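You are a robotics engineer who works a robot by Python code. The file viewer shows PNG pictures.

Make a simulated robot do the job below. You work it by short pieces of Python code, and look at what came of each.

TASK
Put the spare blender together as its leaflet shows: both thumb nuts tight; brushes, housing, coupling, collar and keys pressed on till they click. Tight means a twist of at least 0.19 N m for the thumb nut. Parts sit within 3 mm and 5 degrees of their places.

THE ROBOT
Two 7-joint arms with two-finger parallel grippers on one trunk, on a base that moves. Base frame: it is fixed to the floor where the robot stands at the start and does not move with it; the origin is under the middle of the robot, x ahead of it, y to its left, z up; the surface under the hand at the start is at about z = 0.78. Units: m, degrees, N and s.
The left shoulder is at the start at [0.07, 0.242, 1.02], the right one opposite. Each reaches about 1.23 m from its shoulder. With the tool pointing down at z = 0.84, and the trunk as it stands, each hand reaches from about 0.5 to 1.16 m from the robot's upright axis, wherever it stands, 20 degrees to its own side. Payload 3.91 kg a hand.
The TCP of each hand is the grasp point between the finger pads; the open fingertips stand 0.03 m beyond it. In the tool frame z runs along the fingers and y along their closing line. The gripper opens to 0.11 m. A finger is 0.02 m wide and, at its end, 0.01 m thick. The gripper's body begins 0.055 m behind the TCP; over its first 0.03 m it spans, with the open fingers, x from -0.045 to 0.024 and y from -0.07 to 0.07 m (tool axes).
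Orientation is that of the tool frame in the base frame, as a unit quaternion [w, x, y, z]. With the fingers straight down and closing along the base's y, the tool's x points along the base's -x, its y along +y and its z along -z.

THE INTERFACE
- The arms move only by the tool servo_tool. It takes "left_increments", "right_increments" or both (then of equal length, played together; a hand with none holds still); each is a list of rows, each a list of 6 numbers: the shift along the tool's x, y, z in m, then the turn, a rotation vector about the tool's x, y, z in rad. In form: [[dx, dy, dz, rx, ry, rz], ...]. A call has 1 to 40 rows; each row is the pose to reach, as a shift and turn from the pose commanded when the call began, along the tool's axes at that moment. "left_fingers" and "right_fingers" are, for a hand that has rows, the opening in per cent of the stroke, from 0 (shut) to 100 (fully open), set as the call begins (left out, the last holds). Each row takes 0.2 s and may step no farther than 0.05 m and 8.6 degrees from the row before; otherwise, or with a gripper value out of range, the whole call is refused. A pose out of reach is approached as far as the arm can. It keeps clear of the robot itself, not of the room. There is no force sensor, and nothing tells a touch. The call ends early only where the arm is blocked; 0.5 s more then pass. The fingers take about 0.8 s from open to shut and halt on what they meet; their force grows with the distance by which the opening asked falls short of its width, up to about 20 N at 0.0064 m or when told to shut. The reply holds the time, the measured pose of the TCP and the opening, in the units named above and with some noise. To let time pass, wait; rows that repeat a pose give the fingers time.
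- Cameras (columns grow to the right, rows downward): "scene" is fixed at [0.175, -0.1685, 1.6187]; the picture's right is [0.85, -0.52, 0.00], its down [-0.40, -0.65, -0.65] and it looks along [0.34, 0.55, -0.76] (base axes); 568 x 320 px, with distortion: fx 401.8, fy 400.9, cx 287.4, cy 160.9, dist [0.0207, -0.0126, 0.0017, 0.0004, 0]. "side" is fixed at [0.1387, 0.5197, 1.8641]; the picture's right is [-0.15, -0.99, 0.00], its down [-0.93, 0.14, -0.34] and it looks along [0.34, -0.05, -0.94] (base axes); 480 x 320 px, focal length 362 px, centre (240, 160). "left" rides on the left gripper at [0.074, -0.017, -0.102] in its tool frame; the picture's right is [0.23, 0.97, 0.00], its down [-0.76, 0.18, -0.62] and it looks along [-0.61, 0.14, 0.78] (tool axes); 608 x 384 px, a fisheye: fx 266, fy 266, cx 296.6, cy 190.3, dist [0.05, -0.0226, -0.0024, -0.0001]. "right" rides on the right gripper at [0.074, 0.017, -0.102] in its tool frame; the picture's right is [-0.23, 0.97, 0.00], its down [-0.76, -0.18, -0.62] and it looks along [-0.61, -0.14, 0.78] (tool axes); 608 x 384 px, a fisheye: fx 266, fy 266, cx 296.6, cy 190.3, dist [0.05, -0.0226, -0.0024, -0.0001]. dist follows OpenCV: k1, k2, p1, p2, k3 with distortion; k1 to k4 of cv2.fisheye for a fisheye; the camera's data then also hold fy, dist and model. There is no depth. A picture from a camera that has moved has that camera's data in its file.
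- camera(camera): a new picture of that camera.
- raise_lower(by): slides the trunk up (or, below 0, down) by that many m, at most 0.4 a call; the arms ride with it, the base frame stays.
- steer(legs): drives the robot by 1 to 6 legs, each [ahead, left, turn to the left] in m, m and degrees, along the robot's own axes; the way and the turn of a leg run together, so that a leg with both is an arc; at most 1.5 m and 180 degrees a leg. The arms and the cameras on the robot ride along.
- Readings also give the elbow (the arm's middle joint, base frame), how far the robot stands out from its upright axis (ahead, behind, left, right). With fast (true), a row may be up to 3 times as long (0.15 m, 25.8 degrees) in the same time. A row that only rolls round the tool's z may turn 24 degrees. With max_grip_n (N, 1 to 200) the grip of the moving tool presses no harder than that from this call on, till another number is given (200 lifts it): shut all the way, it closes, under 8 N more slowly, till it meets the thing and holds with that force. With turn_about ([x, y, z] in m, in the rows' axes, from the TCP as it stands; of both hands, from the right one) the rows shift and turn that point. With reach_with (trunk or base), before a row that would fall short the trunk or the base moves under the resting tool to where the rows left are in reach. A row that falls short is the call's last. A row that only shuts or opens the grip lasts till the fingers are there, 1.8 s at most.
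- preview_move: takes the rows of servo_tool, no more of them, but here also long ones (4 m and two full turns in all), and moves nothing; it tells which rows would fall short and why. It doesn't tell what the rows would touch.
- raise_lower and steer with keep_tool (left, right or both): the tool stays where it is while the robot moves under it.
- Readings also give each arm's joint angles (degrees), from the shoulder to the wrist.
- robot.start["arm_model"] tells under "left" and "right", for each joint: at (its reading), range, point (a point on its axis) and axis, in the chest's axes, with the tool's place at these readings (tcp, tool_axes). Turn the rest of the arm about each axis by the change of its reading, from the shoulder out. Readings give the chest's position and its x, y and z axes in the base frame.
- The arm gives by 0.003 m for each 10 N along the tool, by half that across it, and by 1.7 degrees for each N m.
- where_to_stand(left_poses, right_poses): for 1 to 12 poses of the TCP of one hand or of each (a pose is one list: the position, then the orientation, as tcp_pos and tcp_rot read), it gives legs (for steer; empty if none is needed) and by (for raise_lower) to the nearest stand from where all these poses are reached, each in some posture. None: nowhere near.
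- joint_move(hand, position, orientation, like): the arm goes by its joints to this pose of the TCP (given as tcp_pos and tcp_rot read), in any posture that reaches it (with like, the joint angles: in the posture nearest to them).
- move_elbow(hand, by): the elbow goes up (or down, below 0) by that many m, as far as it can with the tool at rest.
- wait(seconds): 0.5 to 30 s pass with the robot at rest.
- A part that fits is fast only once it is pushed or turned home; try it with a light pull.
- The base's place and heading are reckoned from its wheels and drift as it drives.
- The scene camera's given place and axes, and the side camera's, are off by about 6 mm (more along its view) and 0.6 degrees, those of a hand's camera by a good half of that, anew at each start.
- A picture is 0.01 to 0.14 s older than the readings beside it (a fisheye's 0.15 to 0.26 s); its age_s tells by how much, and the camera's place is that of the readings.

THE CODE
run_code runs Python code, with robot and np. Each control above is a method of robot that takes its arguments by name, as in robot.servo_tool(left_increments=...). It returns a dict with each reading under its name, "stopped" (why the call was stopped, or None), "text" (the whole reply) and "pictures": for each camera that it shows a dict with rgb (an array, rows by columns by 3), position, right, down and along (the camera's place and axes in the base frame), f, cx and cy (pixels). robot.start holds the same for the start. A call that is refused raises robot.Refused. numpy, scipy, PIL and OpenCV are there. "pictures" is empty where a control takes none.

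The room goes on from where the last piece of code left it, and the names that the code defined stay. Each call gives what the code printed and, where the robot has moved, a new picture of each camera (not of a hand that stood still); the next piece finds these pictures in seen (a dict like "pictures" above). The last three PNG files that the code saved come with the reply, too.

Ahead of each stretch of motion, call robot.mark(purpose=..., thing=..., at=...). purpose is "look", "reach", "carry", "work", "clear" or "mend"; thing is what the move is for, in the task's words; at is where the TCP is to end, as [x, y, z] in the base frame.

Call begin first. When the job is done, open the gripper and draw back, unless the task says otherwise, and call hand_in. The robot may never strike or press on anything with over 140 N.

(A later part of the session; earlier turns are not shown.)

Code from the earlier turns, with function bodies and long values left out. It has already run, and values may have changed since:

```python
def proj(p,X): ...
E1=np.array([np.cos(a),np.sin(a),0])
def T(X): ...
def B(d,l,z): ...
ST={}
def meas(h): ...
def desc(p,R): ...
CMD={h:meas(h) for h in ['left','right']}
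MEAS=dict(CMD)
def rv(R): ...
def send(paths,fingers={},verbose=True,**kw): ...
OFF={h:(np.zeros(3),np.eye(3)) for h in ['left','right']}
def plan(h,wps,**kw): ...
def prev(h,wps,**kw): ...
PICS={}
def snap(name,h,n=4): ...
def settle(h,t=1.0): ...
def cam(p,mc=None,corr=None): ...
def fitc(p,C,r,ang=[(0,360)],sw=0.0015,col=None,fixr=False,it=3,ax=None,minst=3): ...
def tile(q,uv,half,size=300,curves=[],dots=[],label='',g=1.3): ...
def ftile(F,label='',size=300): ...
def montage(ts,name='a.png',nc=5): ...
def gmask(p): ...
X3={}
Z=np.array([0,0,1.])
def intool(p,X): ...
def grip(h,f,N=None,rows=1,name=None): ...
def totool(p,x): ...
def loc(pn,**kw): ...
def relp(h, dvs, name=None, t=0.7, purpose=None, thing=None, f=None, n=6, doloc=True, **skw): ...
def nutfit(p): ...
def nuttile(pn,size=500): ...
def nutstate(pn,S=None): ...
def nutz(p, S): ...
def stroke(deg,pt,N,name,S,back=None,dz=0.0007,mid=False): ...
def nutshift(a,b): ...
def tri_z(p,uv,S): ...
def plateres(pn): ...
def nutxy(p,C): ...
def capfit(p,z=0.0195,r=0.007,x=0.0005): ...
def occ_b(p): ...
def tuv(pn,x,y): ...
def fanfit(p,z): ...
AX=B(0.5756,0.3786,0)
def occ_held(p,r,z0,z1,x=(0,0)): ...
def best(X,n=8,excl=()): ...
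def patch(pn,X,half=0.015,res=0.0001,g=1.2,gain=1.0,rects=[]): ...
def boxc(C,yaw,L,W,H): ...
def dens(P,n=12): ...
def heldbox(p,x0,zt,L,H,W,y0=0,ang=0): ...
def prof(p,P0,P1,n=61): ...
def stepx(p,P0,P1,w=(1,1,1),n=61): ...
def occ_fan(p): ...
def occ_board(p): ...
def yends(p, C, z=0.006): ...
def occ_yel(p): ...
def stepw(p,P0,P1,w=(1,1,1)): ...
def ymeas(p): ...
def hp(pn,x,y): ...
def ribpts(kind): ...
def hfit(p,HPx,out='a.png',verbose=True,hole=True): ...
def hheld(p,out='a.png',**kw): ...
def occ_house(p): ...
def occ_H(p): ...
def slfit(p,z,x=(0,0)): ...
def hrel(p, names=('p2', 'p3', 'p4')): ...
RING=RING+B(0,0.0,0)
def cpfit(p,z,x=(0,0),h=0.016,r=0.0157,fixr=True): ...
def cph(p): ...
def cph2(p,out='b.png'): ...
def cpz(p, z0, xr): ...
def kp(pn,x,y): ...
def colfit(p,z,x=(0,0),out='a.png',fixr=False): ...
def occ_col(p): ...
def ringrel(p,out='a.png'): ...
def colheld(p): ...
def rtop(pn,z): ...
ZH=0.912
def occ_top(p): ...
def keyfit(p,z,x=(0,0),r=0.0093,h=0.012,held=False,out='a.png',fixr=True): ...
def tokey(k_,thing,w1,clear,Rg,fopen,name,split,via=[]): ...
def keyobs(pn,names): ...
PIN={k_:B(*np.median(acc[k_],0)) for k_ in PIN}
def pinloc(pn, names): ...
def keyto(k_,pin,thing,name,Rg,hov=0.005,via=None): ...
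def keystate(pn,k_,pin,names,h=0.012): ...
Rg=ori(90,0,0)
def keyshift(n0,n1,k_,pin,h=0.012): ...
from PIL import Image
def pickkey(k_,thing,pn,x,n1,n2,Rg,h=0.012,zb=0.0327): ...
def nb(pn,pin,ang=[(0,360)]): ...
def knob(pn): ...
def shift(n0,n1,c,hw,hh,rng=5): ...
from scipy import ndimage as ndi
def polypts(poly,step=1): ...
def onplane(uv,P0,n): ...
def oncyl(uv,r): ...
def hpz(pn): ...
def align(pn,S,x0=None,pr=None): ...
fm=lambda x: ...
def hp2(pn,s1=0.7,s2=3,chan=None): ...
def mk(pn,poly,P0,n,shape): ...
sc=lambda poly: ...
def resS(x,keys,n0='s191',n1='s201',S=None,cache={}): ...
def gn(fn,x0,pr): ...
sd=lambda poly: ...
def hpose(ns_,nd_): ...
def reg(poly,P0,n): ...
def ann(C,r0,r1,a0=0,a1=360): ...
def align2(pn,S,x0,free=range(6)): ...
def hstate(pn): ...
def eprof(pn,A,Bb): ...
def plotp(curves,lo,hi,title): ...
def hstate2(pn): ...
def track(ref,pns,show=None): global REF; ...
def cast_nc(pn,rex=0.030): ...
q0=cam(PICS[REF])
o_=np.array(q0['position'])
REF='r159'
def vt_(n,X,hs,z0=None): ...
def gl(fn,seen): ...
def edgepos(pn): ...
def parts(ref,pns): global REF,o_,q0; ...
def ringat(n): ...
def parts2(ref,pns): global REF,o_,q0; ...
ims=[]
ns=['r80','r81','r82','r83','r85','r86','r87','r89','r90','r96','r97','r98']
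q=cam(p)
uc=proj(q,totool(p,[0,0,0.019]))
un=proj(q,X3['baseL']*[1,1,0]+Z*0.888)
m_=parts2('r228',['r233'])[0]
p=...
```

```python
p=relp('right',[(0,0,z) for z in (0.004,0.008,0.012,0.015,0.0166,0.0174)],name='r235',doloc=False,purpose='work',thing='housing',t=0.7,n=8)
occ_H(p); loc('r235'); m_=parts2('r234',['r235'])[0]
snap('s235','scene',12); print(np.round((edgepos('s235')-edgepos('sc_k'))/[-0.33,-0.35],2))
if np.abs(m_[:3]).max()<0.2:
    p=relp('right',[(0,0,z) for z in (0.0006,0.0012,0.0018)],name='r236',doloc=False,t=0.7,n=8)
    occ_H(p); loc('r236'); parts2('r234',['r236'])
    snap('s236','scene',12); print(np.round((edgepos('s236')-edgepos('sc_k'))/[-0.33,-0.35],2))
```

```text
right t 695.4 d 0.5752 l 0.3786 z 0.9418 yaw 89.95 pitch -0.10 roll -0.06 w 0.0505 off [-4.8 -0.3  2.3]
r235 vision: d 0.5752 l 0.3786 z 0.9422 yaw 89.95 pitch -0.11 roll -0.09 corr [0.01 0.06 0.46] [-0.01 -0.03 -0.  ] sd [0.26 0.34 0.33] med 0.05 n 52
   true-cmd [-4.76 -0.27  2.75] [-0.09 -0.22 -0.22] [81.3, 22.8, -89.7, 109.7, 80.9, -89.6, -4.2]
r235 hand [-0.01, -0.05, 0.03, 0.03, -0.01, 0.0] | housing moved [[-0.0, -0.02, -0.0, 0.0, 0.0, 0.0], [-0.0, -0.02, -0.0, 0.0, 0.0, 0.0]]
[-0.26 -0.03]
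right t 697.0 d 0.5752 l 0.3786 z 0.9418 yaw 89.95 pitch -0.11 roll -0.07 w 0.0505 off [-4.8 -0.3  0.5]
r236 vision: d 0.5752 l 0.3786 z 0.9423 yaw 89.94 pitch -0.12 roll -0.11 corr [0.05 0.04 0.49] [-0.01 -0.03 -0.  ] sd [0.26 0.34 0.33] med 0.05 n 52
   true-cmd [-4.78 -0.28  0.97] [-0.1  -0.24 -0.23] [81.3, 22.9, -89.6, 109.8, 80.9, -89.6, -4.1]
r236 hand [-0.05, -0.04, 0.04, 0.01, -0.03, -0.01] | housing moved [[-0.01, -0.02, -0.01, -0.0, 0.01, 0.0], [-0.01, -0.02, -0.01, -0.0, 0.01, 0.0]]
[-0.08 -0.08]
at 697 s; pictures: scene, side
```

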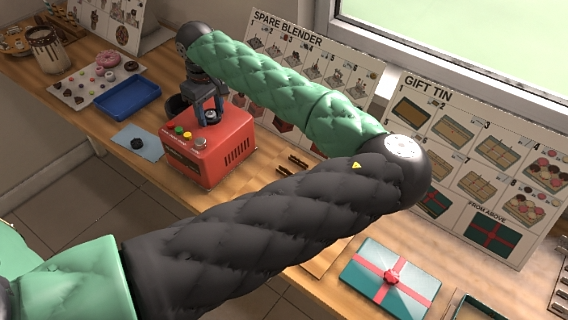

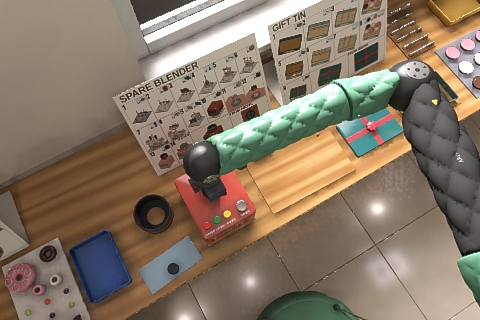

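```python
for i,nm in enumerate(('r237','r238','r239')):
    p=relp('right',[(0,0,0.0005),(0,0,0.001)],name=nm,doloc=False,purpose='work',thing='housing',t=0.5,n=6)
    occ_H(p); loc(nm); m_=parts2('r234',[nm])[0]
    if ST['stopped'] or np.abs(m_[:3]).max()>0.2: break
```

```text
right t 698.1 d 0.5752 l 0.3786 z 0.9418 yaw 89.95 pitch -0.13 roll -0.07 w 0.0505 off [-4.8 -0.3 -0.5]
r237 vision: d 0.5752 l 0.3786 z 0.9423 yaw 89.94 pitch -0.13 roll -0.10 corr [0.06 0.07 0.5 ] [-0.   -0.04 -0.  ] sd [0.26 0.34 0.33] med 0.04 n 52
   true-cmd [-4.78 -0.28 -0.04] [-0.11 -0.23 -0.23] [81.3, 22.8, -89.6, 109.8, 80.9, -89.7, -4.1]
r237 hand [-0.03, -0.04, 0.06, -0.0, -0.02, -0.01] | housing moved [[-0.0, -0.02, 0.0, -0.0, 0.01, 0.0], [-0.0, -0.02, 0.0, -0.0, 0.01, 0.0]]
right t 699.1 d 0.5747 l 0.3783 z 0.9469 yaw 89.93 pitch -0.23 roll -0.17 w 0.0505 off [-5.3 -0.6  3.6]
r238 vision: d 0.5740 l 0.3788 z 0.9477 yaw 89.99 pitch -0.27 roll -0.22 corr [-0.74  0.55  0.84] [-0.04 -0.05  0.06] sd [0.26 0.34 0.33] med 0.07 n 54
   true-cmd [-6.04 -0.06  4.4 ] [-0.25 -0.35 -0.18] [81.5, 22.7, -89.5, 109.8, 81.1, -90.0, -4.0]
r238 hand [-1.84, 0.41, 5.07, -0.21, -0.33, -0.01] | housing moved [[-1.74, 0.48, 4.86, -0.27, -0.19, 0.02], [-1.74, 0.48, 4.86, -0.27, -0.19, 0.02]]
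at 699 s; pictures: scene, right, side
```

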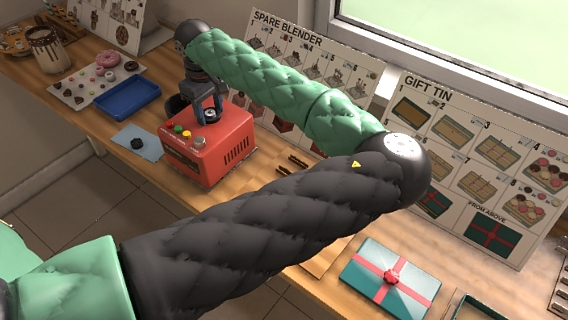

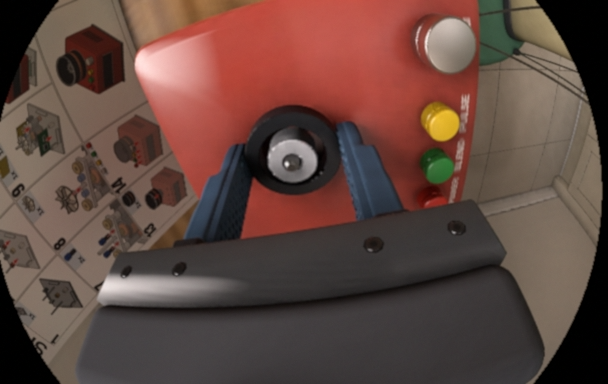

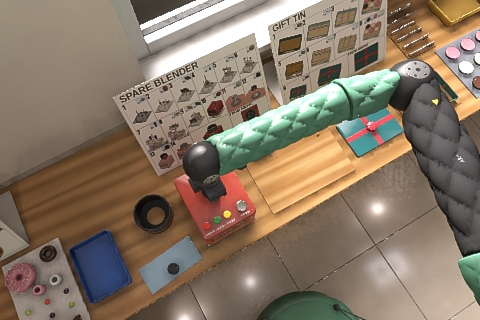

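```python
p=relp('right',[(0.0007,-0.0003,z) for z in (0.002,0.005,0.008,0.009,0.006,0.002,-0.001,-0.0027)],name='r240',doloc=False,purpose='mend',thing='housing',t=0.6,n=8)
occ_H(p); loc('r240'); m_=parts2('r234',['r240'])[0]
tz=T(cam(p)['tool2'][0]-CMD['right'][0])[2]; dz=m_[2]*1e-3-(tz-0.0043)+0.0054; print('press by',dz)
if 0.8<m_[2]<3.5:
    p=relp('right',[(-m_[0]*0.0005,-m_[1]*0.0005,-dz*u) for u in (0.2,0.45,0.72,1)],name='r241',doloc=False,purpose='work',thing='housing',t=1.0,n=8)
    occ_H(p); loc('r241'); parts2('r234',['r241'])
```

```text
right t 701.6 d 0.5763 l 0.3795 z 0.9451 yaw 89.95 pitch 0.11 roll 0.01 w 0.0505 off [-4.4  0.9  4.5]
r240 vision: d 0.5759 l 0.3785 z 0.9447 yaw 89.89 pitch 0.03 roll 0.06 corr [-0.38 -0.94 -0.39] [-0.08  0.05 -0.05] sd [0.26 0.34 0.33] med 0.06 n 52
   true-cmd [-4.8  -0.09  4.15] [ 0.05 -0.07 -0.28] [81.2, 22.9, -89.3, 109.7, 81.1, -89.8, -4.4]
r240 hand [0.37, -0.46, 2.26, 0.17, 0.04, 0.01] | housing moved [[0.4, -0.4, 2.12, 0.11, 0.1, 0.02], [0.4, -0.4, 2.12, 0.11, 0.1, 0.02]]
press by 0.007673238579731645
right t 703.6 d 0.5756 l 0.3780 z 0.9411 yaw 89.91 pitch 0.17 roll 0.14 w 0.0505 off [-4.9 -0.8  8.1]
r241 vision: d 0.5755 l 0.3785 z 0.9423 yaw 89.97 pitch 0.13 roll 0.04 corr [-0.09  0.47  1.21] [-0.04 -0.1   0.06] sd [0.26 0.34 0.33] med 0.06 n 52
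   true-cmd [-4.99 -0.32  9.35] [ 0.15 -0.09 -0.2 ] [80.9, 22.9, -89.4, 109.5, 80.9, -89.6, -4.5]
r241 hand [0.0, -0.17, 0.06, 0.22, 0.07, 0.03] | housing moved [[-0.02, -0.04, 0.0, -0.0, -0.01, 0.01], [-0.02, -0.04, 0.0, -0.0, -0.01, 0.01]]
at 704 s; pictures: scene, right, side
```

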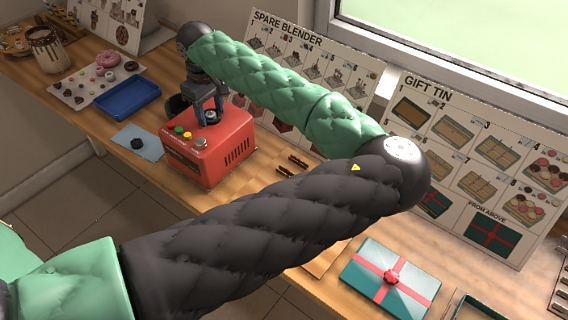

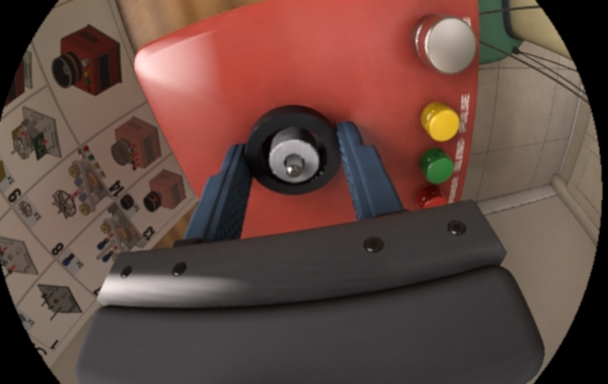

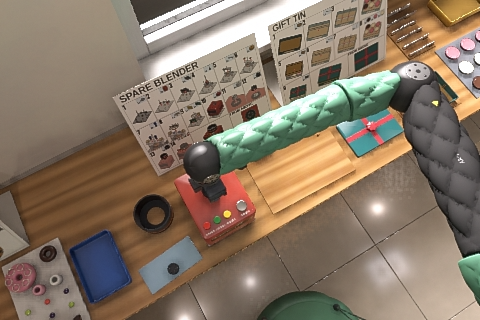

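```python
for nm,rows_ in (('r242',(0.003,0.0052,0.0063)),('r243',(0.0005,0.0009)),('r244',(0.0005,0.0009))):
    p=relp('right',[(0,0,z) for z in rows_],name=nm,doloc=False,purpose='work',thing='housing',t=0.5,n=6)
    occ_H(p); loc(nm); m_=parts2('r241',[nm])[0]
    if ST['stopped'] or np.abs(m_[:3]).max()>0.2: break
```

```text
right t 705.0 d 0.5755 l 0.3779 z 0.9411 yaw 89.90 pitch 0.16 roll 0.11 w 0.0505 off [-5.  -0.9  1.9]
r242 vision: d 0.5755 l 0.3785 z 0.9423 yaw 89.97 pitch 0.13 roll 0.01 corr [-0.08  0.52  1.18] [-0.04 -0.1   0.07] sd [0.26 0.34 0.33] med 0.07 n 52
   true-cmd [-5.03 -0.33  3.03] [ 0.15 -0.12 -0.2 ] [81.0, 22.9, -89.3, 109.7, 80.8, -89.7, -4.3]
r242 hand [-0.01, -0.02, 0.02, 0.0, -0.02, -0.0] | housing moved [[0.01, -0.02, 0.02, 0.0, 0.01, 0.0], [0.01, -0.02, 0.02, 0.0, 0.01, 0.0]]
right t 706.0 d 0.5756 l 0.3780 z 0.9410 yaw 89.90 pitch 0.14 roll 0.10 w 0.0505 off [-4.9 -0.8  0.9]
r243 vision: d 0.5755 l 0.3785 z 0.9423 yaw 89.97 pitch 0.10 roll -0.00 corr [-0.1   0.49  1.22] [-0.04 -0.1   0.07] sd [0.26 0.34 0.33] med 0.07 n 52
   true-cmd [-5.01 -0.31  2.13] [ 0.12 -0.13 -0.2 ] [81.0, 22.8, -89.3, 109.7, 80.8, -89.7, -4.3]
r243 hand [-0.01, -0.0, 0.02, -0.03, -0.03, -0.01] | housing moved [[0.01, -0.01, -0.0, -0.01, 0.01, 0.01], [0.01, -0.01, -0.0, -0.01, 0.01, 0.01]]
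right t 707.0 d 0.5756 l 0.3780 z 0.9410 yaw 89.90 pitch 0.13 roll 0.11 w 0.0505 off [-4.9 -0.8  0. ]
r244 vision: d 0.5755 l 0.3785 z 0.9423 yaw 89.96 pitch 0.10 roll 0.00 corr [-0.09  0.5   1.22] [-0.04 -0.1   0.06] sd [0.26 0.34 0.33] med 0.06 n 52
   true-cmd [-5.   -0.31  1.24] [ 0.12 -0.13 -0.2 ] [81.0, 22.8, -89.3, 109.7, 80.8, -89.8, -4.3]
r244 hand [-0.01, -0.0, 0.04, -0.03, -0.03, -0.01] | housing moved [[0.03, -0.01, 0.01, -0.01, 0.02, 0.01], [0.03, -0.01, 0.01, -0.01, 0.02, 0.01]]
at 707 s; pictures: scene, side
```

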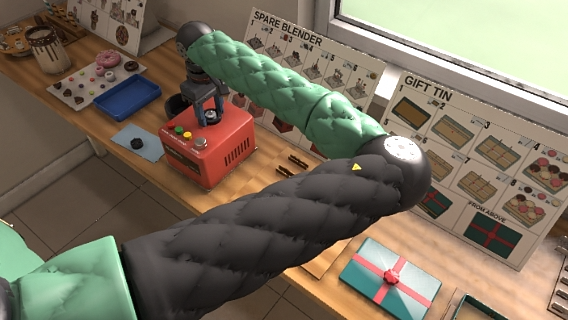

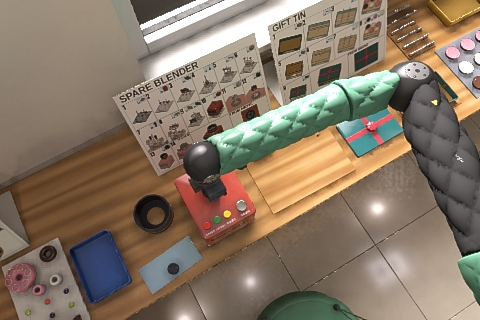

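```python
def keyrel(ref,pns):
    global REF,q0,o_
    old=REF; REF=ref; q0=cam(PICS[ref]); o_=np.array(q0['position']); Sw,Sh,room,hou=cast_nc(ref); gm=ndi.binary_erosion(gmask(PICS[ref])>0,iterations=0+1)
    K={}
    for k_,pin,h,r_ in (('kR','p1',0.012,0.0095),('kG','p2',0.012,0.0095),('kY','p3',0.012,0.0095),('kS','p4',0.016,0.014)):
        uv,X_=ann(np.r_[PIN[pin][:2],ZH+h],0.004,r_+0.0018); ok=(uv[:,1]<195-(uv[:,0]-470)*0.14-4); K[k_]=[(uv[ok],X_[ok])]
    K['sleeve']=[ann(np.r_[AX[:2],0.9275],0.006,0.015)]
    uv,X_=Sh[0]; far=np.all([np.linalg.norm(X_[:,:2]-PIN[pn_][:2],axis=1)>(0.022 if pn_=='p4' else 0.0155) for pn_ in PIN],axis=0); Sh=[(uv[far],X_[far])]
    for pn in pns:
        h_=align2(pn,Sh,np.zeros(6)); print(pn,'hand vs housing',np.round(h_,2).tolist(),{k_:np.round((h_-align2(pn,S,h_,(0,1)))[:2],2).tolist() for k_,S in K.items()})
    REF=old; q0=cam(PICS[REF]); o_=np.array(q0['position'])
keyrel('r236',['r225','r228','r230','r233','r237','r238','r240','r241','r244'])
parts2('r228',['r133','r225','r241'])
```

```text
r225 hand vs housing [0.07, -0.12, 0.59, -0.14, 0.15, -0.12] {'kR': [1.16, -0.02], 'kG': [-0.08, -0.08], 'kY': [0.02, 0.05], 'kS': [-0.0, 0.02], 'sleeve': [-0.13, -0.32]}
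r228 hand vs housing [0.12, -0.07, 0.51, -0.2, 0.18, -0.08] {'kR': [1.12, -0.36], 'kG': [-0.04, -0.03], 'kY': [0.03, 0.05], 'kS': [0.02, 0.03], 'sleeve': [0.17, 0.02]}
r230 hand vs housing [0.06, 0.03, 1.57, -0.27, 0.07, -0.06] {'kR': [0.55, -0.16], 'kG': [-0.07, 0.01], 'kY': [0.02, 0.12], 'kS': [-0.04, 0.07], 'sleeve': [0.05, 0.02]}
r233 hand vs housing [0.11, 0.08, 1.38, -0.34, 0.12, -0.03] {'kR': [1.04, -0.29], 'kG': [0.01, 0.01], 'kY': [0.03, 0.13], 'kS': [-0.02, 0.11], 'sleeve': [0.06, -0.08]}
r237 hand vs housing [-0.0, -0.0, 0.01, -0.01, -0.0, -0.0] {'kR': [0.0, -0.06], 'kG': [-0.02, -0.0], 'kY': [-0.0, 0.01], 'kS': [-0.01, 0.0], 'sleeve': [0.0, 0.01]}
r238 hand vs housing [-0.13, -0.05, 0.19, 0.07, -0.14, -0.02] {'kR': [0.19, 0.26], 'kG': [-0.08, -0.0], 'kY': [-0.06, -0.01], 'kS': [-0.07, -0.02], 'sleeve': [0.62, -0.13]}
r240 hand vs housing [-0.05, -0.04, 0.1, 0.05, -0.05, -0.01] {'kR': [0.24, 0.06], 'kG': [-0.07, -0.04], 'kY': [-0.03, 0.0], 'kS': [-0.04, -0.0], 'sleeve': [-0.16, -0.01]}
r241 hand vs housing [0.04, -0.12, 0.04, 0.24, 0.09, 0.02] {'kR': [0.63, 0.11], 'kG': [-0.04, -0.02], 'kY': [0.02, -0.02], 'kS': [0.03, -0.02], 'sleeve': [-0.09, -0.05]}
r244 hand vs housing [-0.02, -0.1, 0.06, 0.2, 0.04, -0.01] {'kR': [-0.3, 0.52], 'kG': [-0.02, 0.01], 'kY': [-0.0, 0.01], 'kS': [-0.01, -0.0], 'sleeve': [-0.16, -0.05]}
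r133 hand [-0.01, -0.44, -0.61, 0.41, -0.08, 0.27] | housing moved [[0.05, 0.0, -0.0, 0.03, 0.03, 0.08], [0.04, 0.01, -0.01, 0.02, 0.03, 0.08]]
r225 hand [-0.01, -0.05, 0.06, 0.05, -0.0, -0.03] | housing moved [[-0.0, -0.01, -0.0, 0.01, -0.0, -0.0], [-0.0, -0.01, -0.0, 0.01, -0.0, -0.0]]
r241 hand [0.0, -0.09, -0.59, 0.33, 0.02, 0.01] | housing moved [[0.0, -0.07, -0.03, -0.04, 0.03, -0.12], [0.0, -0.07, -0.03, -0.04, 0.03, -0.12]]
at 707 s; pictures: none, as the robot has not moved
```

```python
def hframe(pn,ref='r133'):
    # pose of picture pn in the housing's frame, by the labels, edges and ring seen in ref
    global REF,q0,o_
    old=REF; REF=ref; q0=cam(PICS[ref]); o_=np.array(q0['position']); Sw,Sh,room,hou=cast_nc(ref); uv,X_=Sh[0]
    far=np.all([np.linalg.norm(X_[:,:2]-(PIN[pn_][:2]-E1[:2]*0.005),axis=1)>(0.024 if pn_=='p4' else 0.0125) for pn_ in PIN],axis=0)
    t0_,R0_=cam(PICS[ref])['tool2']; t1,R1_=cam(PICS[pn])['tool2']; x0=np.r_[T(t1-t0_)*1e3,np.degrees(T(rv(R1_@R0_.T)))]
    h_=align2(pn,[(uv[far],X_[far])],x0); pp=dict(PICS[pn]); pp['tool']=PICS[ref]['tool']; pp['corr']=PICS[ref]['corr']+np.r_[B(*h_[:3])*1e-3,np.radians(B(*h_[3:]))]
    REF=old; q0=cam(PICS[REF]); o_=np.array(q0['position']); return pp
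ts=[]
for pn in ('r133','r135','r142','r148','r153'):
    pp=hframe(pn); o=[]
    for k_ in PIN:
        F=fitc(pp,PIN[k_],0.004,sw=0.002,col=(0,-1,-1),ang=[(100,260),(-40,40)]); o.append(np.round(T(F['C']-PIN[k_])[:2]*1e3,2).tolist())
    print(pn,'pins',o)
for pn in ('r223','r225','r236','r244'):
    pp=hframe(pn); o=[]
    for k_,h,r_,col in (('p1',0.012,0.0093,None),('p2',0.012,0.0093,None),('p3',0.012,0.0093,None),('p4',0.016,0.0138,None)):
        C0=np.r_[PIN[k_][:2],ZH+h]; F=fitc(pp,C0,r_,sw=0.0015,fixr=False,ang=[(70,290)] if k_!='p1' else [(170,330)]); o.append(np.round(np.r_[T(F['C']-C0)[:2],F['r']]*1e3,2).tolist())
        if pn=='r223': ts.append(ftile(F,k_,380))
    print(pn,'keys',o)
montage(ts,'a.png')
```

```text
r133 pins [[-0.06, -0.39], [-0.09, -0.35], [0.06, -0.21], [0.08, -0.36]]
r135 pins [[0.18, -0.07], [-0.66, -0.1], [0.04, -0.27], [0.1, -0.27]]
r142 pins [[-0.05, -0.23], [-0.02, -0.13], [0.0, -0.16], [-0.06, -0.22]]
r148 pins [[-0.91, -0.11], [-0.0, -0.21], [0.12, -0.19], [0.0, -0.27]]
r153 pins [[0.1, 0.1], [0.01, -0.31], [0.14, -0.26], [0.05, -0.26]]
r223 keys [[0.42, 0.43, 9.65], [-0.18, -0.08, 9.38], [0.03, -0.28, 9.39], [-1.04, 0.23, 12.93]]
r225 keys [[0.45, 1.47, 10.73], [-0.13, -0.23, 9.37], [0.16, -0.32, 9.41], [-1.15, 0.18, 12.94]]
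r236 keys [[0.25, 1.3, 10.58], [-0.27, -0.18, 9.32], [0.12, -0.38, 9.37], [-1.09, 0.14, 12.95]]
r244 keys [[0.31, 1.23, 10.53], [-0.23, -0.09, 9.25], [0.1, -0.34, 9.39], [-1.14, 0.17, 12.95]]
at 707 s; pictures: a.png
```

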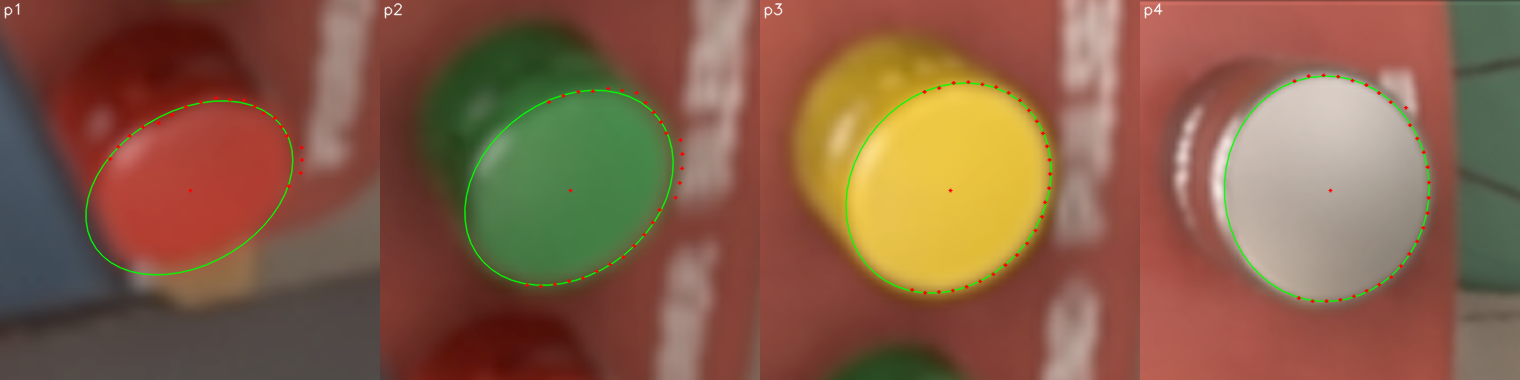

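```python
relp('right',[(0,0,-0.0012),(0,0,-0.0023)],purpose='clear',thing='housing',t=0.5)
p=grip('right',57,200,name='r245'); occ_H(p); loc('r245'); parts2('r241',['r245'])
snap('s245','scene',12); snap('d245','side',12); print(np.round((edgepos('s245')-edgepos('sc_k'))/[-0.33,-0.35],2))
t_,R_=cam(PICS['r213'])['tool2']; CPM=t_+R_@np.array([0.0,0.0003,0.0]); print(T(CPM))
for z in (0.0197,0.0215,0.023):
    F2,F3=cpfit(PICS['r213'],z,x=(-(z-0.0197)*0.6,0.0003),h=0.0136,r=0.0159)
```

```text
right t 708.1 d 0.5756 l 0.3780 z 0.9411 yaw 89.90 pitch 0.10 roll 0.13 w 0.0505 off [-4.9 -0.8  2.4]
right t 709.4 w 0.0624 d 0.5758 l 0.3795 z 0.9420 yaw 89.97 pitch 0.01 roll -0.02
r245 vision: d 0.5752 l 0.3799 z 0.9423 yaw 90.01 pitch 0.00 roll -0.01 corr [-0.65  0.45  0.27] [-0.01  0.01  0.04] sd [0.26 0.34 0.33] med 0.05 n 52
   true-cmd [-5.32  1.11  3.56] [ 0.02 -0.14 -0.16] [80.9, 22.7, -89.3, 109.6, 80.8, -89.8, -4.4]
r245 hand [-0.33, 1.24, -0.04, -0.09, -0.05, 0.08] | housing moved [[-0.04, 0.06, -0.09, -0.02, 0.01, 0.05], [-0.04, 0.06, -0.09, -0.02, 0.01, 0.05]]
[-0.04 -0.06]
[0.45527937 0.57181346 0.81901645]
[ 0.53  0.35 19.7 ] 15.9 0.09 42
[-0.5   0.12 33.3 ] 15.9 0.06 35
[-0.83  0.08 21.5 ] 15.9 0.07 42
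[-1.22 -0.12 35.1 ] 15.9 0.04 35
[-1.97 -0.11 23.  ] 15.9 0.1 42
[-1.82 -0.3  36.6 ] 15.9 0.06 35
at 709 s; pictures: scene, right, side, a.png
```

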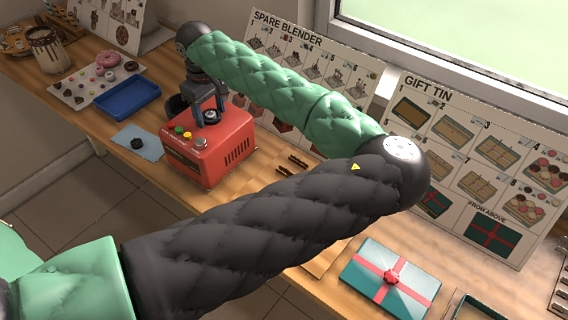

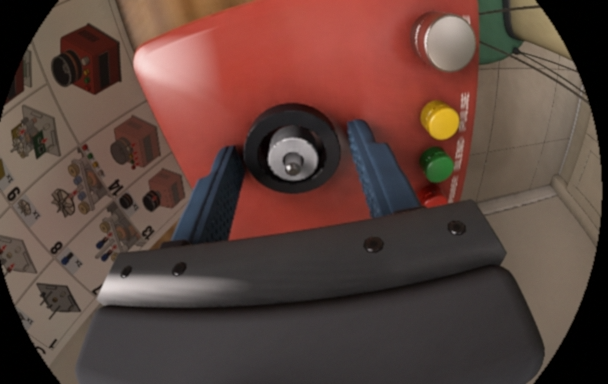

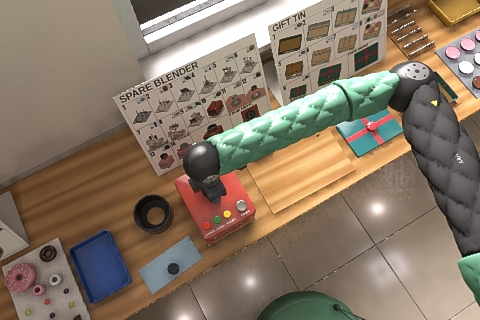

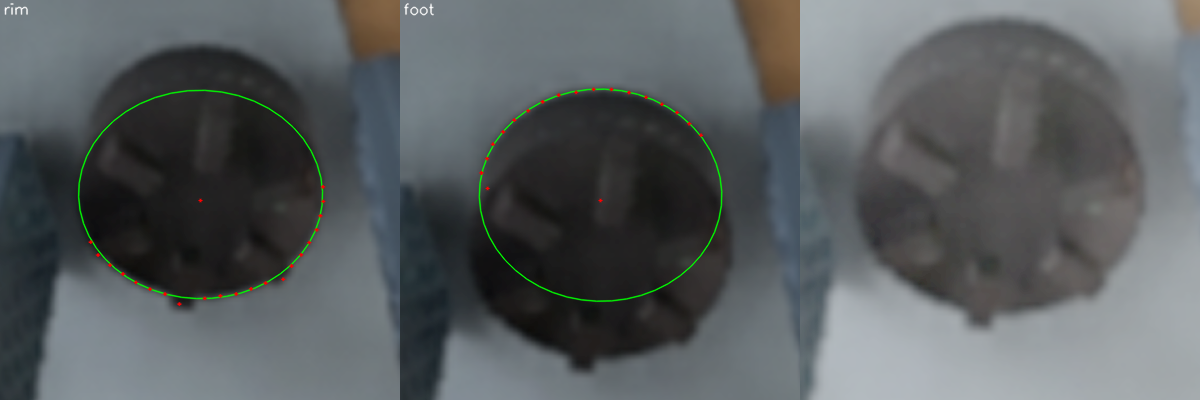

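```python
OFF['right']=(B(-0.0043,-0.0002,0.0034),OFF['right'][1])
CG=np.array([0.4555,0.5733])
wps=[(B(0.5758,0.3792,0.955),Rg,0.01),(B(0.57,0.39,0.982),Rg,0.025),(B(0.472,0.54,0.975),Rg,0.04),(B(*CG,0.89),Rg,0.035),(B(*CG,0.84),Rg,0.015),(B(*CG,0.8168),Rg,0.008)]
path=plan('right',wps); P_=np.array([T(v+OFF['right'][0]) for v,_ in path]); print(np.round(P_,3)); tx=prev('right',wps); print(tx)
k=int(np.argmax(P_[:,1]>0.42))+1
if 'every row' in tx:
    robot.mark(purpose='clear',thing='housing',at=[round(float(v),4) for v in path[k-1][0]+OFF['right'][0]])
    r=send({'right':path[:k]},{},verbose=False)
    if not r['stopped']:
        robot.mark(purpose='reach',thing='coupling',at=[round(float(v),4) for v in wps[-1][0]])
        send({'right':path[k:]},{'right':38},verbose=False); settle('right',0.7)
        p=snap('r246','right',6); occ_H(p); loc('r246'); zz=intool(p,B(*CG,0.7826))[2]; print('mat in tool',zz); F2,F3=cpfit(p,zz-0.0136,h=0.0136,r=0.0159)
```

```text
[[0.576 0.379 0.945]
 [0.575 0.381 0.956]
 [0.57  0.389 0.972]
 [0.556 0.411 0.981]
 [0.535 0.443 0.98 ]
 [0.514 0.476 0.978]
 [0.493 0.508 0.977]
 [0.475 0.536 0.968]
 [0.466 0.552 0.944]
 [0.46  0.564 0.913]
 [0.456 0.572 0.888]
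 [0.456 0.573 0.872]
 [0.456 0.573 0.858]
 [0.456 0.573 0.844]
 [0.456 0.573 0.834]
 [0.456 0.573 0.826]
 [0.456 0.573 0.819]
 [0.456 0.573 0.817]]
every row is in reach
r246 vision: d 0.4558 l 0.5717 z 0.8169 yaw 90.05 pitch -0.04 roll 0.20 corr [-0.07 -1.15 -0.  ] [-0.04 -0.   -0.01] sd [0.32 0.15 0.52] med 0.08 n 19
   true-cmd [-4.   -1.84  3.53] [-0.02  0.07 -0.12] [74.1, 1.8, -98.4, 102.0, 72.3, -84.8, 11.1]
mat in tool 0.03432900283598009
[-1.58 -0.13 20.73] 15.9 0.1 42
[-1.64 -0.36 34.33] 15.9 0.05 35
at 715 s; pictures: scene, right, side, a.png
```

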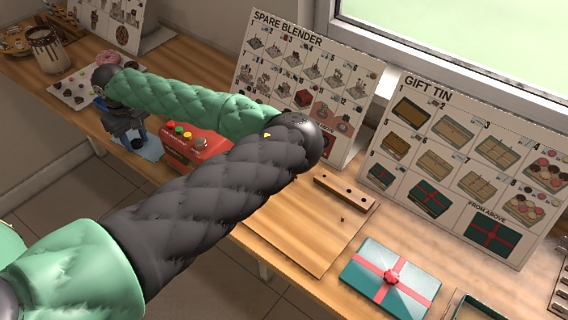

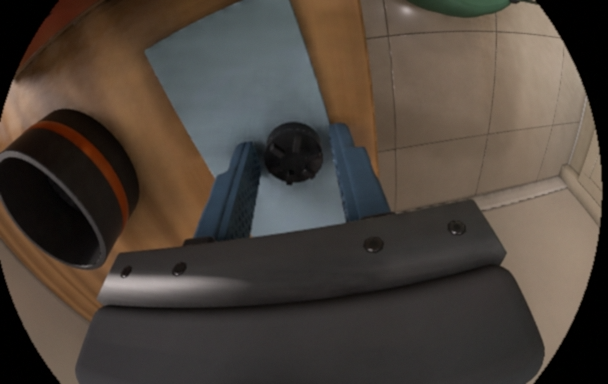

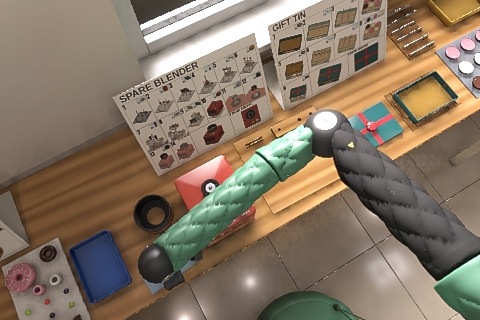

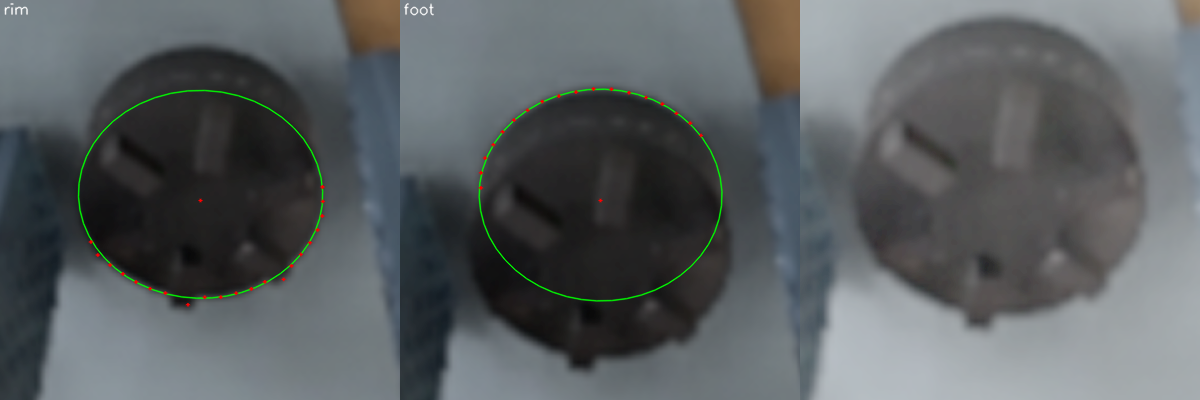

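```python
p=grip('right',0,12,name='r247'); occ_H(p); loc('r247'); zz=intool(p,B(*CG,0.7826))[2]; F2,F3=cpfit(p,zz-0.0136,x=(-0.0016,0),h=0.0136,r=0.0159)
xc=(F2['x'][0]+F3['x'][0])/2; print(xc,zz)
OFF['right']=(B(-0.0051,-0.0001,0.0042),OFF['right'][1])
c=np.array([0.5756,0.3786+xc]); p0=T(MEAS['right'][0])
wps=[(B(p0[0],p0[1],0.84),Rg,0.015),(B(p0[0]+0.003,p0[1]-0.004,0.91),Rg,0.035),(B(0.475,0.538,0.985),Rg,0.04),(B(0.565,0.395,0.995),Rg,0.035),(B(*c,0.988),Rg,0.015),(B(*c,0.9755),Rg,0.007)]
path=plan('right',wps); print(np.round([T(v+OFF['right'][0]) for v,_ in path],3)); tx=prev('right',wps); print(tx)
if 'every row' in tx and not ST['stopped'] and abs(xc+0.0016)<0.0015:
    robot.mark(purpose='carry',thing='coupling',at=[round(float(v),4) for v in wps[-1][0]])
    send({'right':path},{'right':0},verbose=False,max_grip_n=200); settle('right',0.8)
    p=snap('r248','right',8); occ_H(p); loc('r248'); print('axis in tool',np.round(intool(p,AX+Z*0.935)*1e3,2))
    ims=[np.asarray(tile(cam(PICS[n]),proj(cam(PICS[n]),totool(PICS[n],[0.005,0,0.03])),70,560,g=2.0,label=n)) for n in ('r146','r248')]
    Image.fromarray(np.hstack(ims).astype(np.uint8)).save('b.png'); cph2(p); cph2(PICS['r146'])
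```

```text
right t 716.0 w 0.0312 d 0.4557 l 0.5734 z 0.8172 yaw 89.95 pitch -0.01 roll -0.08
r247 vision: d 0.4553 l 0.5719 z 0.8170 yaw 89.96 pitch -0.07 roll -0.07 corr [-0.38 -1.54 -0.17] [-0.05  0.01  0.  ] sd [0.32 0.15 0.52] med 0.14 n 20
   true-cmd [-4.49 -1.64  3.63] [-0.04 -0.2  -0.21] [74.1, 1.8, -98.4, 102.2, 72.1, -84.8, 11.2]
[-1.52 -0.15 20.83] 15.9 0.08 42
[-1.47 -0.26 34.43] 15.9 0.05 32
-0.0014974823939985283 0.03443298724527669
[[0.455 0.573 0.823]
 [0.456 0.573 0.836]
 [0.457 0.572 0.861]
 [0.458 0.57  0.894]
 [0.463 0.562 0.928]
 [0.47  0.547 0.961]
 [0.482 0.528 0.983]
 [0.498 0.501 0.988]
 [0.516 0.473 0.99 ]
 [0.534 0.445 0.992]
 [0.551 0.417 0.993]
 [0.565 0.395 0.993]
 [0.573 0.382 0.989]
 [0.575 0.377 0.983]
 [0.576 0.377 0.978]
 [0.576 0.377 0.976]]
every row is in reach
r248 vision: d 0.5756 l 0.3767 z 0.9751 yaw 89.97 pitch -0.14 roll 0.01 corr [-0.6  -0.1   0.77] [-0.06 -0.02 -0.02] sd [0.25 0.33 0.31] med 0.04 n 80
   true-cmd [-5.08 -0.53  3.76] [-0.11 -0.12 -0.2 ] [83.0, 23.0, -87.9, 110.2, 83.3, -91.5, -4.2]
axis in tool [-2.030e+00  1.000e-02  4.005e+01]
rim [-0.71 -0.02 19.68] foot [-1.09  0.07 33.28] 0.07 15
rim [8.900e-01 1.000e-02 1.968e+01] foot [ 0.77 -0.24 33.28] 0.05 18
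at 720 s; pictures: scene, right, side, a.png, b.png
```

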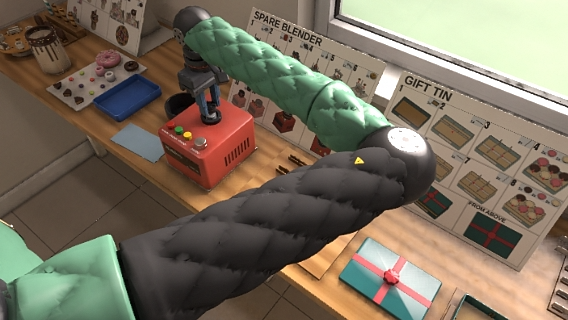

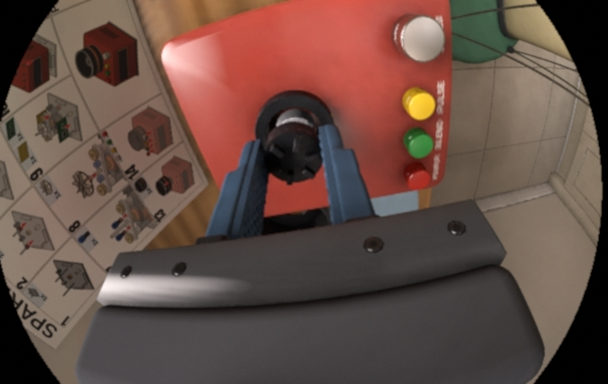

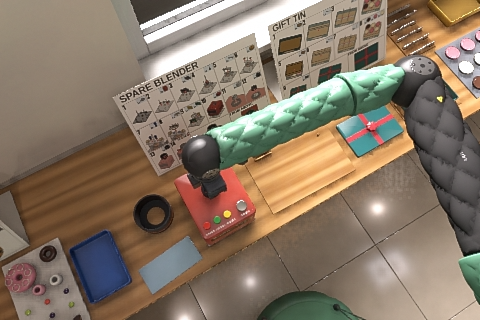

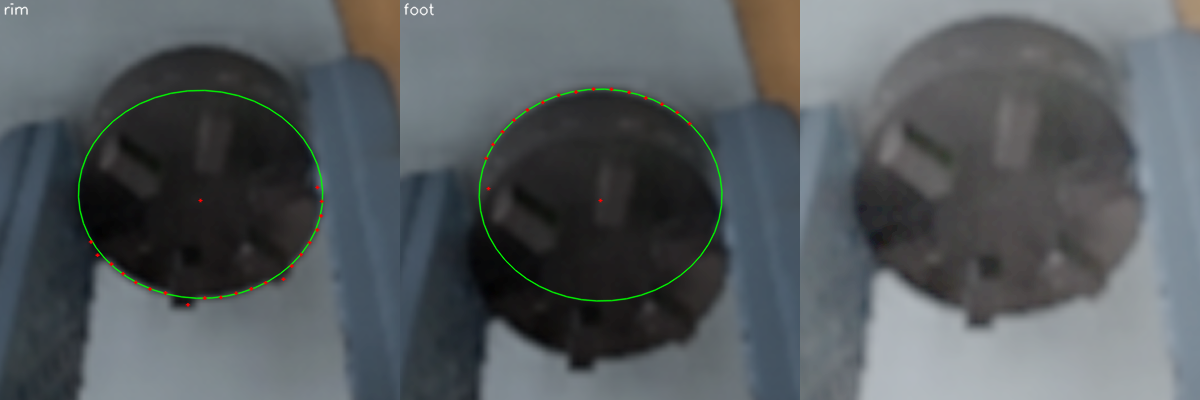

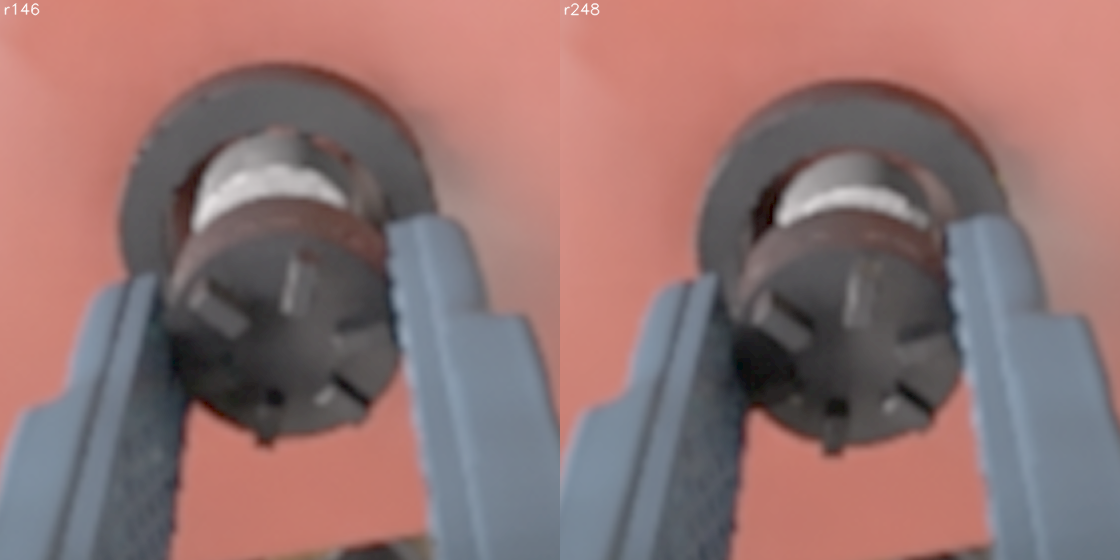

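```python
p=relp('right',[(0,0.0003,-z) for z in (0.002,0.0045,0.007,0.0095,0.0115)],name='r249',doloc=False,purpose='carry',thing='coupling',t=0.6)
occ_H(p); loc('r249'); cph2(p)
tz=T(cam(p)['tool2'][0]-CMD['right'][0])[2]; zt=cam(p)['tool2'][0][2]; print(tz,zt)
if tz<0.0057 and not ST['stopped']:
    dz=(zt-0.9597)-(tz-0.0043)+0.0066; print(dz)
    p=relp('right',[(0,0,-dz*u) for u in (0.2,0.4,0.6,0.8,1)],name='r250',doloc=False,purpose='work',thing='coupling',t=0.7,n=8)
    occ_H(p); loc('r250'); cph2(p)
    ims=[np.asarray(tile(cam(PICS[n]),proj(cam(PICS[n]),AX+Z*0.93),60,500,g=2.0,label=n)) for n in ('r148','r249','r250')]
    Image.fromarray(np.hstack(ims).astype(np.uint8)).save('a.png')
```

```text
right t 722.5 d 0.5766 l 0.3772 z 0.9656 yaw 89.94 pitch -0.03 roll -0.02 w 0.0311 off [-4.1 -0.3  5.8]
r249 vision: d 0.5762 l 0.3778 z 0.9663 yaw 89.99 pitch -0.06 roll -0.05 corr [-0.4   0.64  0.79] [-0.03 -0.03  0.05] sd [0.24 0.33 0.31] med 0.06 n 67
   true-cmd [-4.49  0.31  6.55] [-0.04 -0.18 -0.17] [82.4, 22.9, -88.2, 109.8, 82.6, -91.0, -4.3]
rim [-7.100e-01  1.000e-02  1.968e+01] foot [-1.130e+00  1.000e-02  3.328e+01] 0.07 16
0.006549752079837878 0.966349752079838
at 722 s; pictures: scene, right, side
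```

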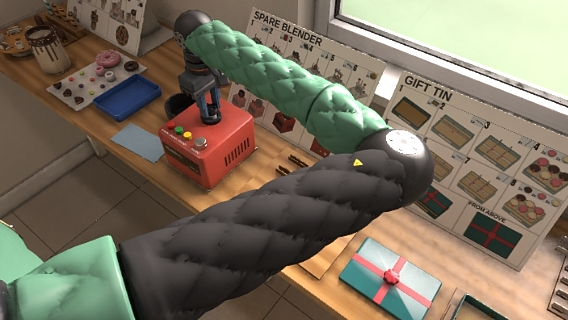

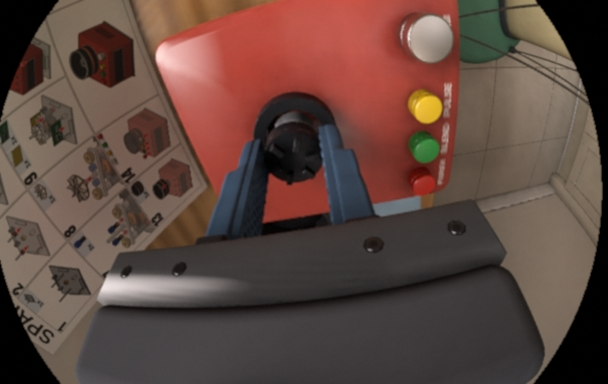

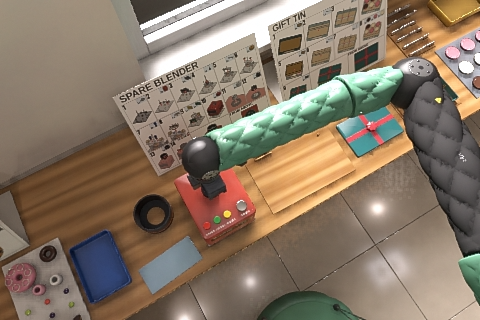

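```python
for pn in ('r135','r142','r223','r244','r245'):
    pp=PICS[pn]; F=fitc(pp,AX+Z*0.9335,0.004,sw=0.0015,ang=[(0,180)]); F1=fitc(pp,AX+Z*0.9275,0.013,sw=0.0015,ang=[(0,360)],fixr=True); F0=fitc(pp,RING,0.0257,sw=0.002,ang=[(20,160),(200,340)])
    print(pn,'tip',np.round(T(F['C'])[:2]*1e3,2),round(F['r']*1e3,2),'sleeve',np.round(T(F1['C'])[:2]*1e3,2),'ring',np.round(T(F0['C'])[:2]*1e3,2))
for pn in ('r146','r147','r148','r248','r249'):
    pp=PICS[pn]; xc_=0.0008 if pn<'r2' else -0.0015; print(pn,'coupling axis',np.round(T(totool(pp,[xc_,-0.0002,0.034]))*1e3,2))
ims=[np.asarray(tile(cam(PICS[n]),proj(cam(PICS[n]),AX+Z*0.928),45,450,g=2.0,label=n)) for n in ('r245','r248','r249','r147')]
Image.fromarray(np.hstack(ims).astype(np.uint8)).save('a.png'); parts2('r248',['r249'])
```

```text
r135 tip [576.11 380.29] 4.07 sleeve [576.09 376.1 ] ring [575.58 379.31]
r142 tip [575.93 379.38] 3.99 sleeve [575.23 377.59] ring [575.4  379.03]
r223 tip [575.53 379.66] 4.17 sleeve [575.84 378.  ] ring [576.36 378.87]
r244 tip [575.25 379.82] 3.93 sleeve [574.94 378.35] ring [575.47 378.79]
r245 tip [575.36 380.29] 3.84 sleeve [574.95 378.6 ] ring [575.45 379.28]
r146 coupling axis [573.8  379.25 940.4 ]
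r147 coupling axis [576.21 379.03 932.55]
r148 coupling axis [575.51 378.75 925.04]
r248 coupling axis [575.82 378.09 941.06]
r249 coupling axis [576.44 379.27 932.35]
r249 hand [0.72, 1.18, -8.73, 0.08, -0.04, 0.02] | housing moved [[0.17, 0.11, -0.37, -0.19, 0.29, -0.03]]
at 722 s; pictures: a.png
```

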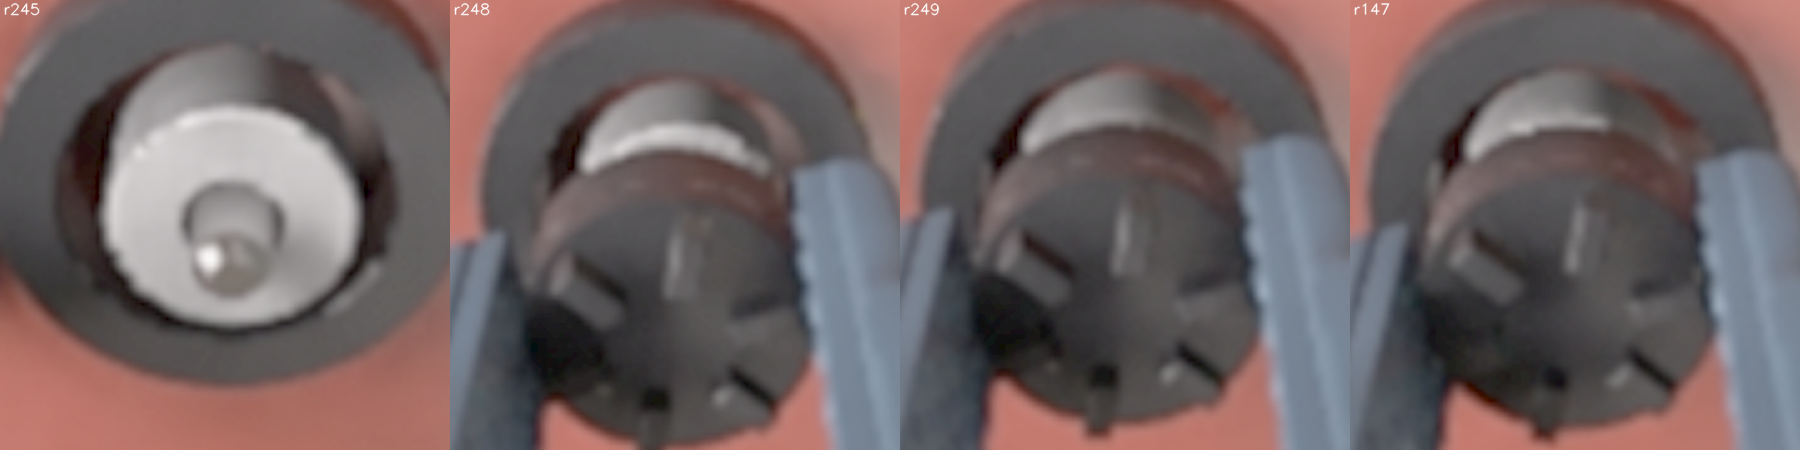

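```python
import inspect
p=snap('r250','right',8); loc('r250')
from PIL import Image
Image.fromarray(np.clip(p['rgb'],0,255).astype(np.uint8)).resize((1216,768),Image.LANCZOS).save('a.png')
s=snap('s250','scene',8)
Image.fromarray(np.clip(s['rgb'],0,255).astype(np.uint8)).resize((1136,640),Image.LANCZOS).save('b.png')
print(desc(*CMD['right']), desc(*meas('right')))
```

```text
r250 vision: d 0.5763 l 0.3778 z 0.9662 yaw 90.01 pitch -0.06 roll -0.07 corr [-0.32  0.61  0.64] [-0.03 -0.05  0.07] sd [0.25 0.32 0.3 ] med 0.06 n 100
   true-cmd [-4.4   0.27  6.4 ] [-0.04 -0.2  -0.16] [82.4, 22.9, -88.2, 109.8, 82.6, -91.0, -4.3]
d 0.5807 l 0.3775 z 0.9598 yaw 90.17 pitch -0.02 roll 0.13 d 0.5766 l 0.3772 z 0.9656 yaw 89.94 pitch -0.03 roll -0.02
at 722 s; pictures: a.png, b.png
```

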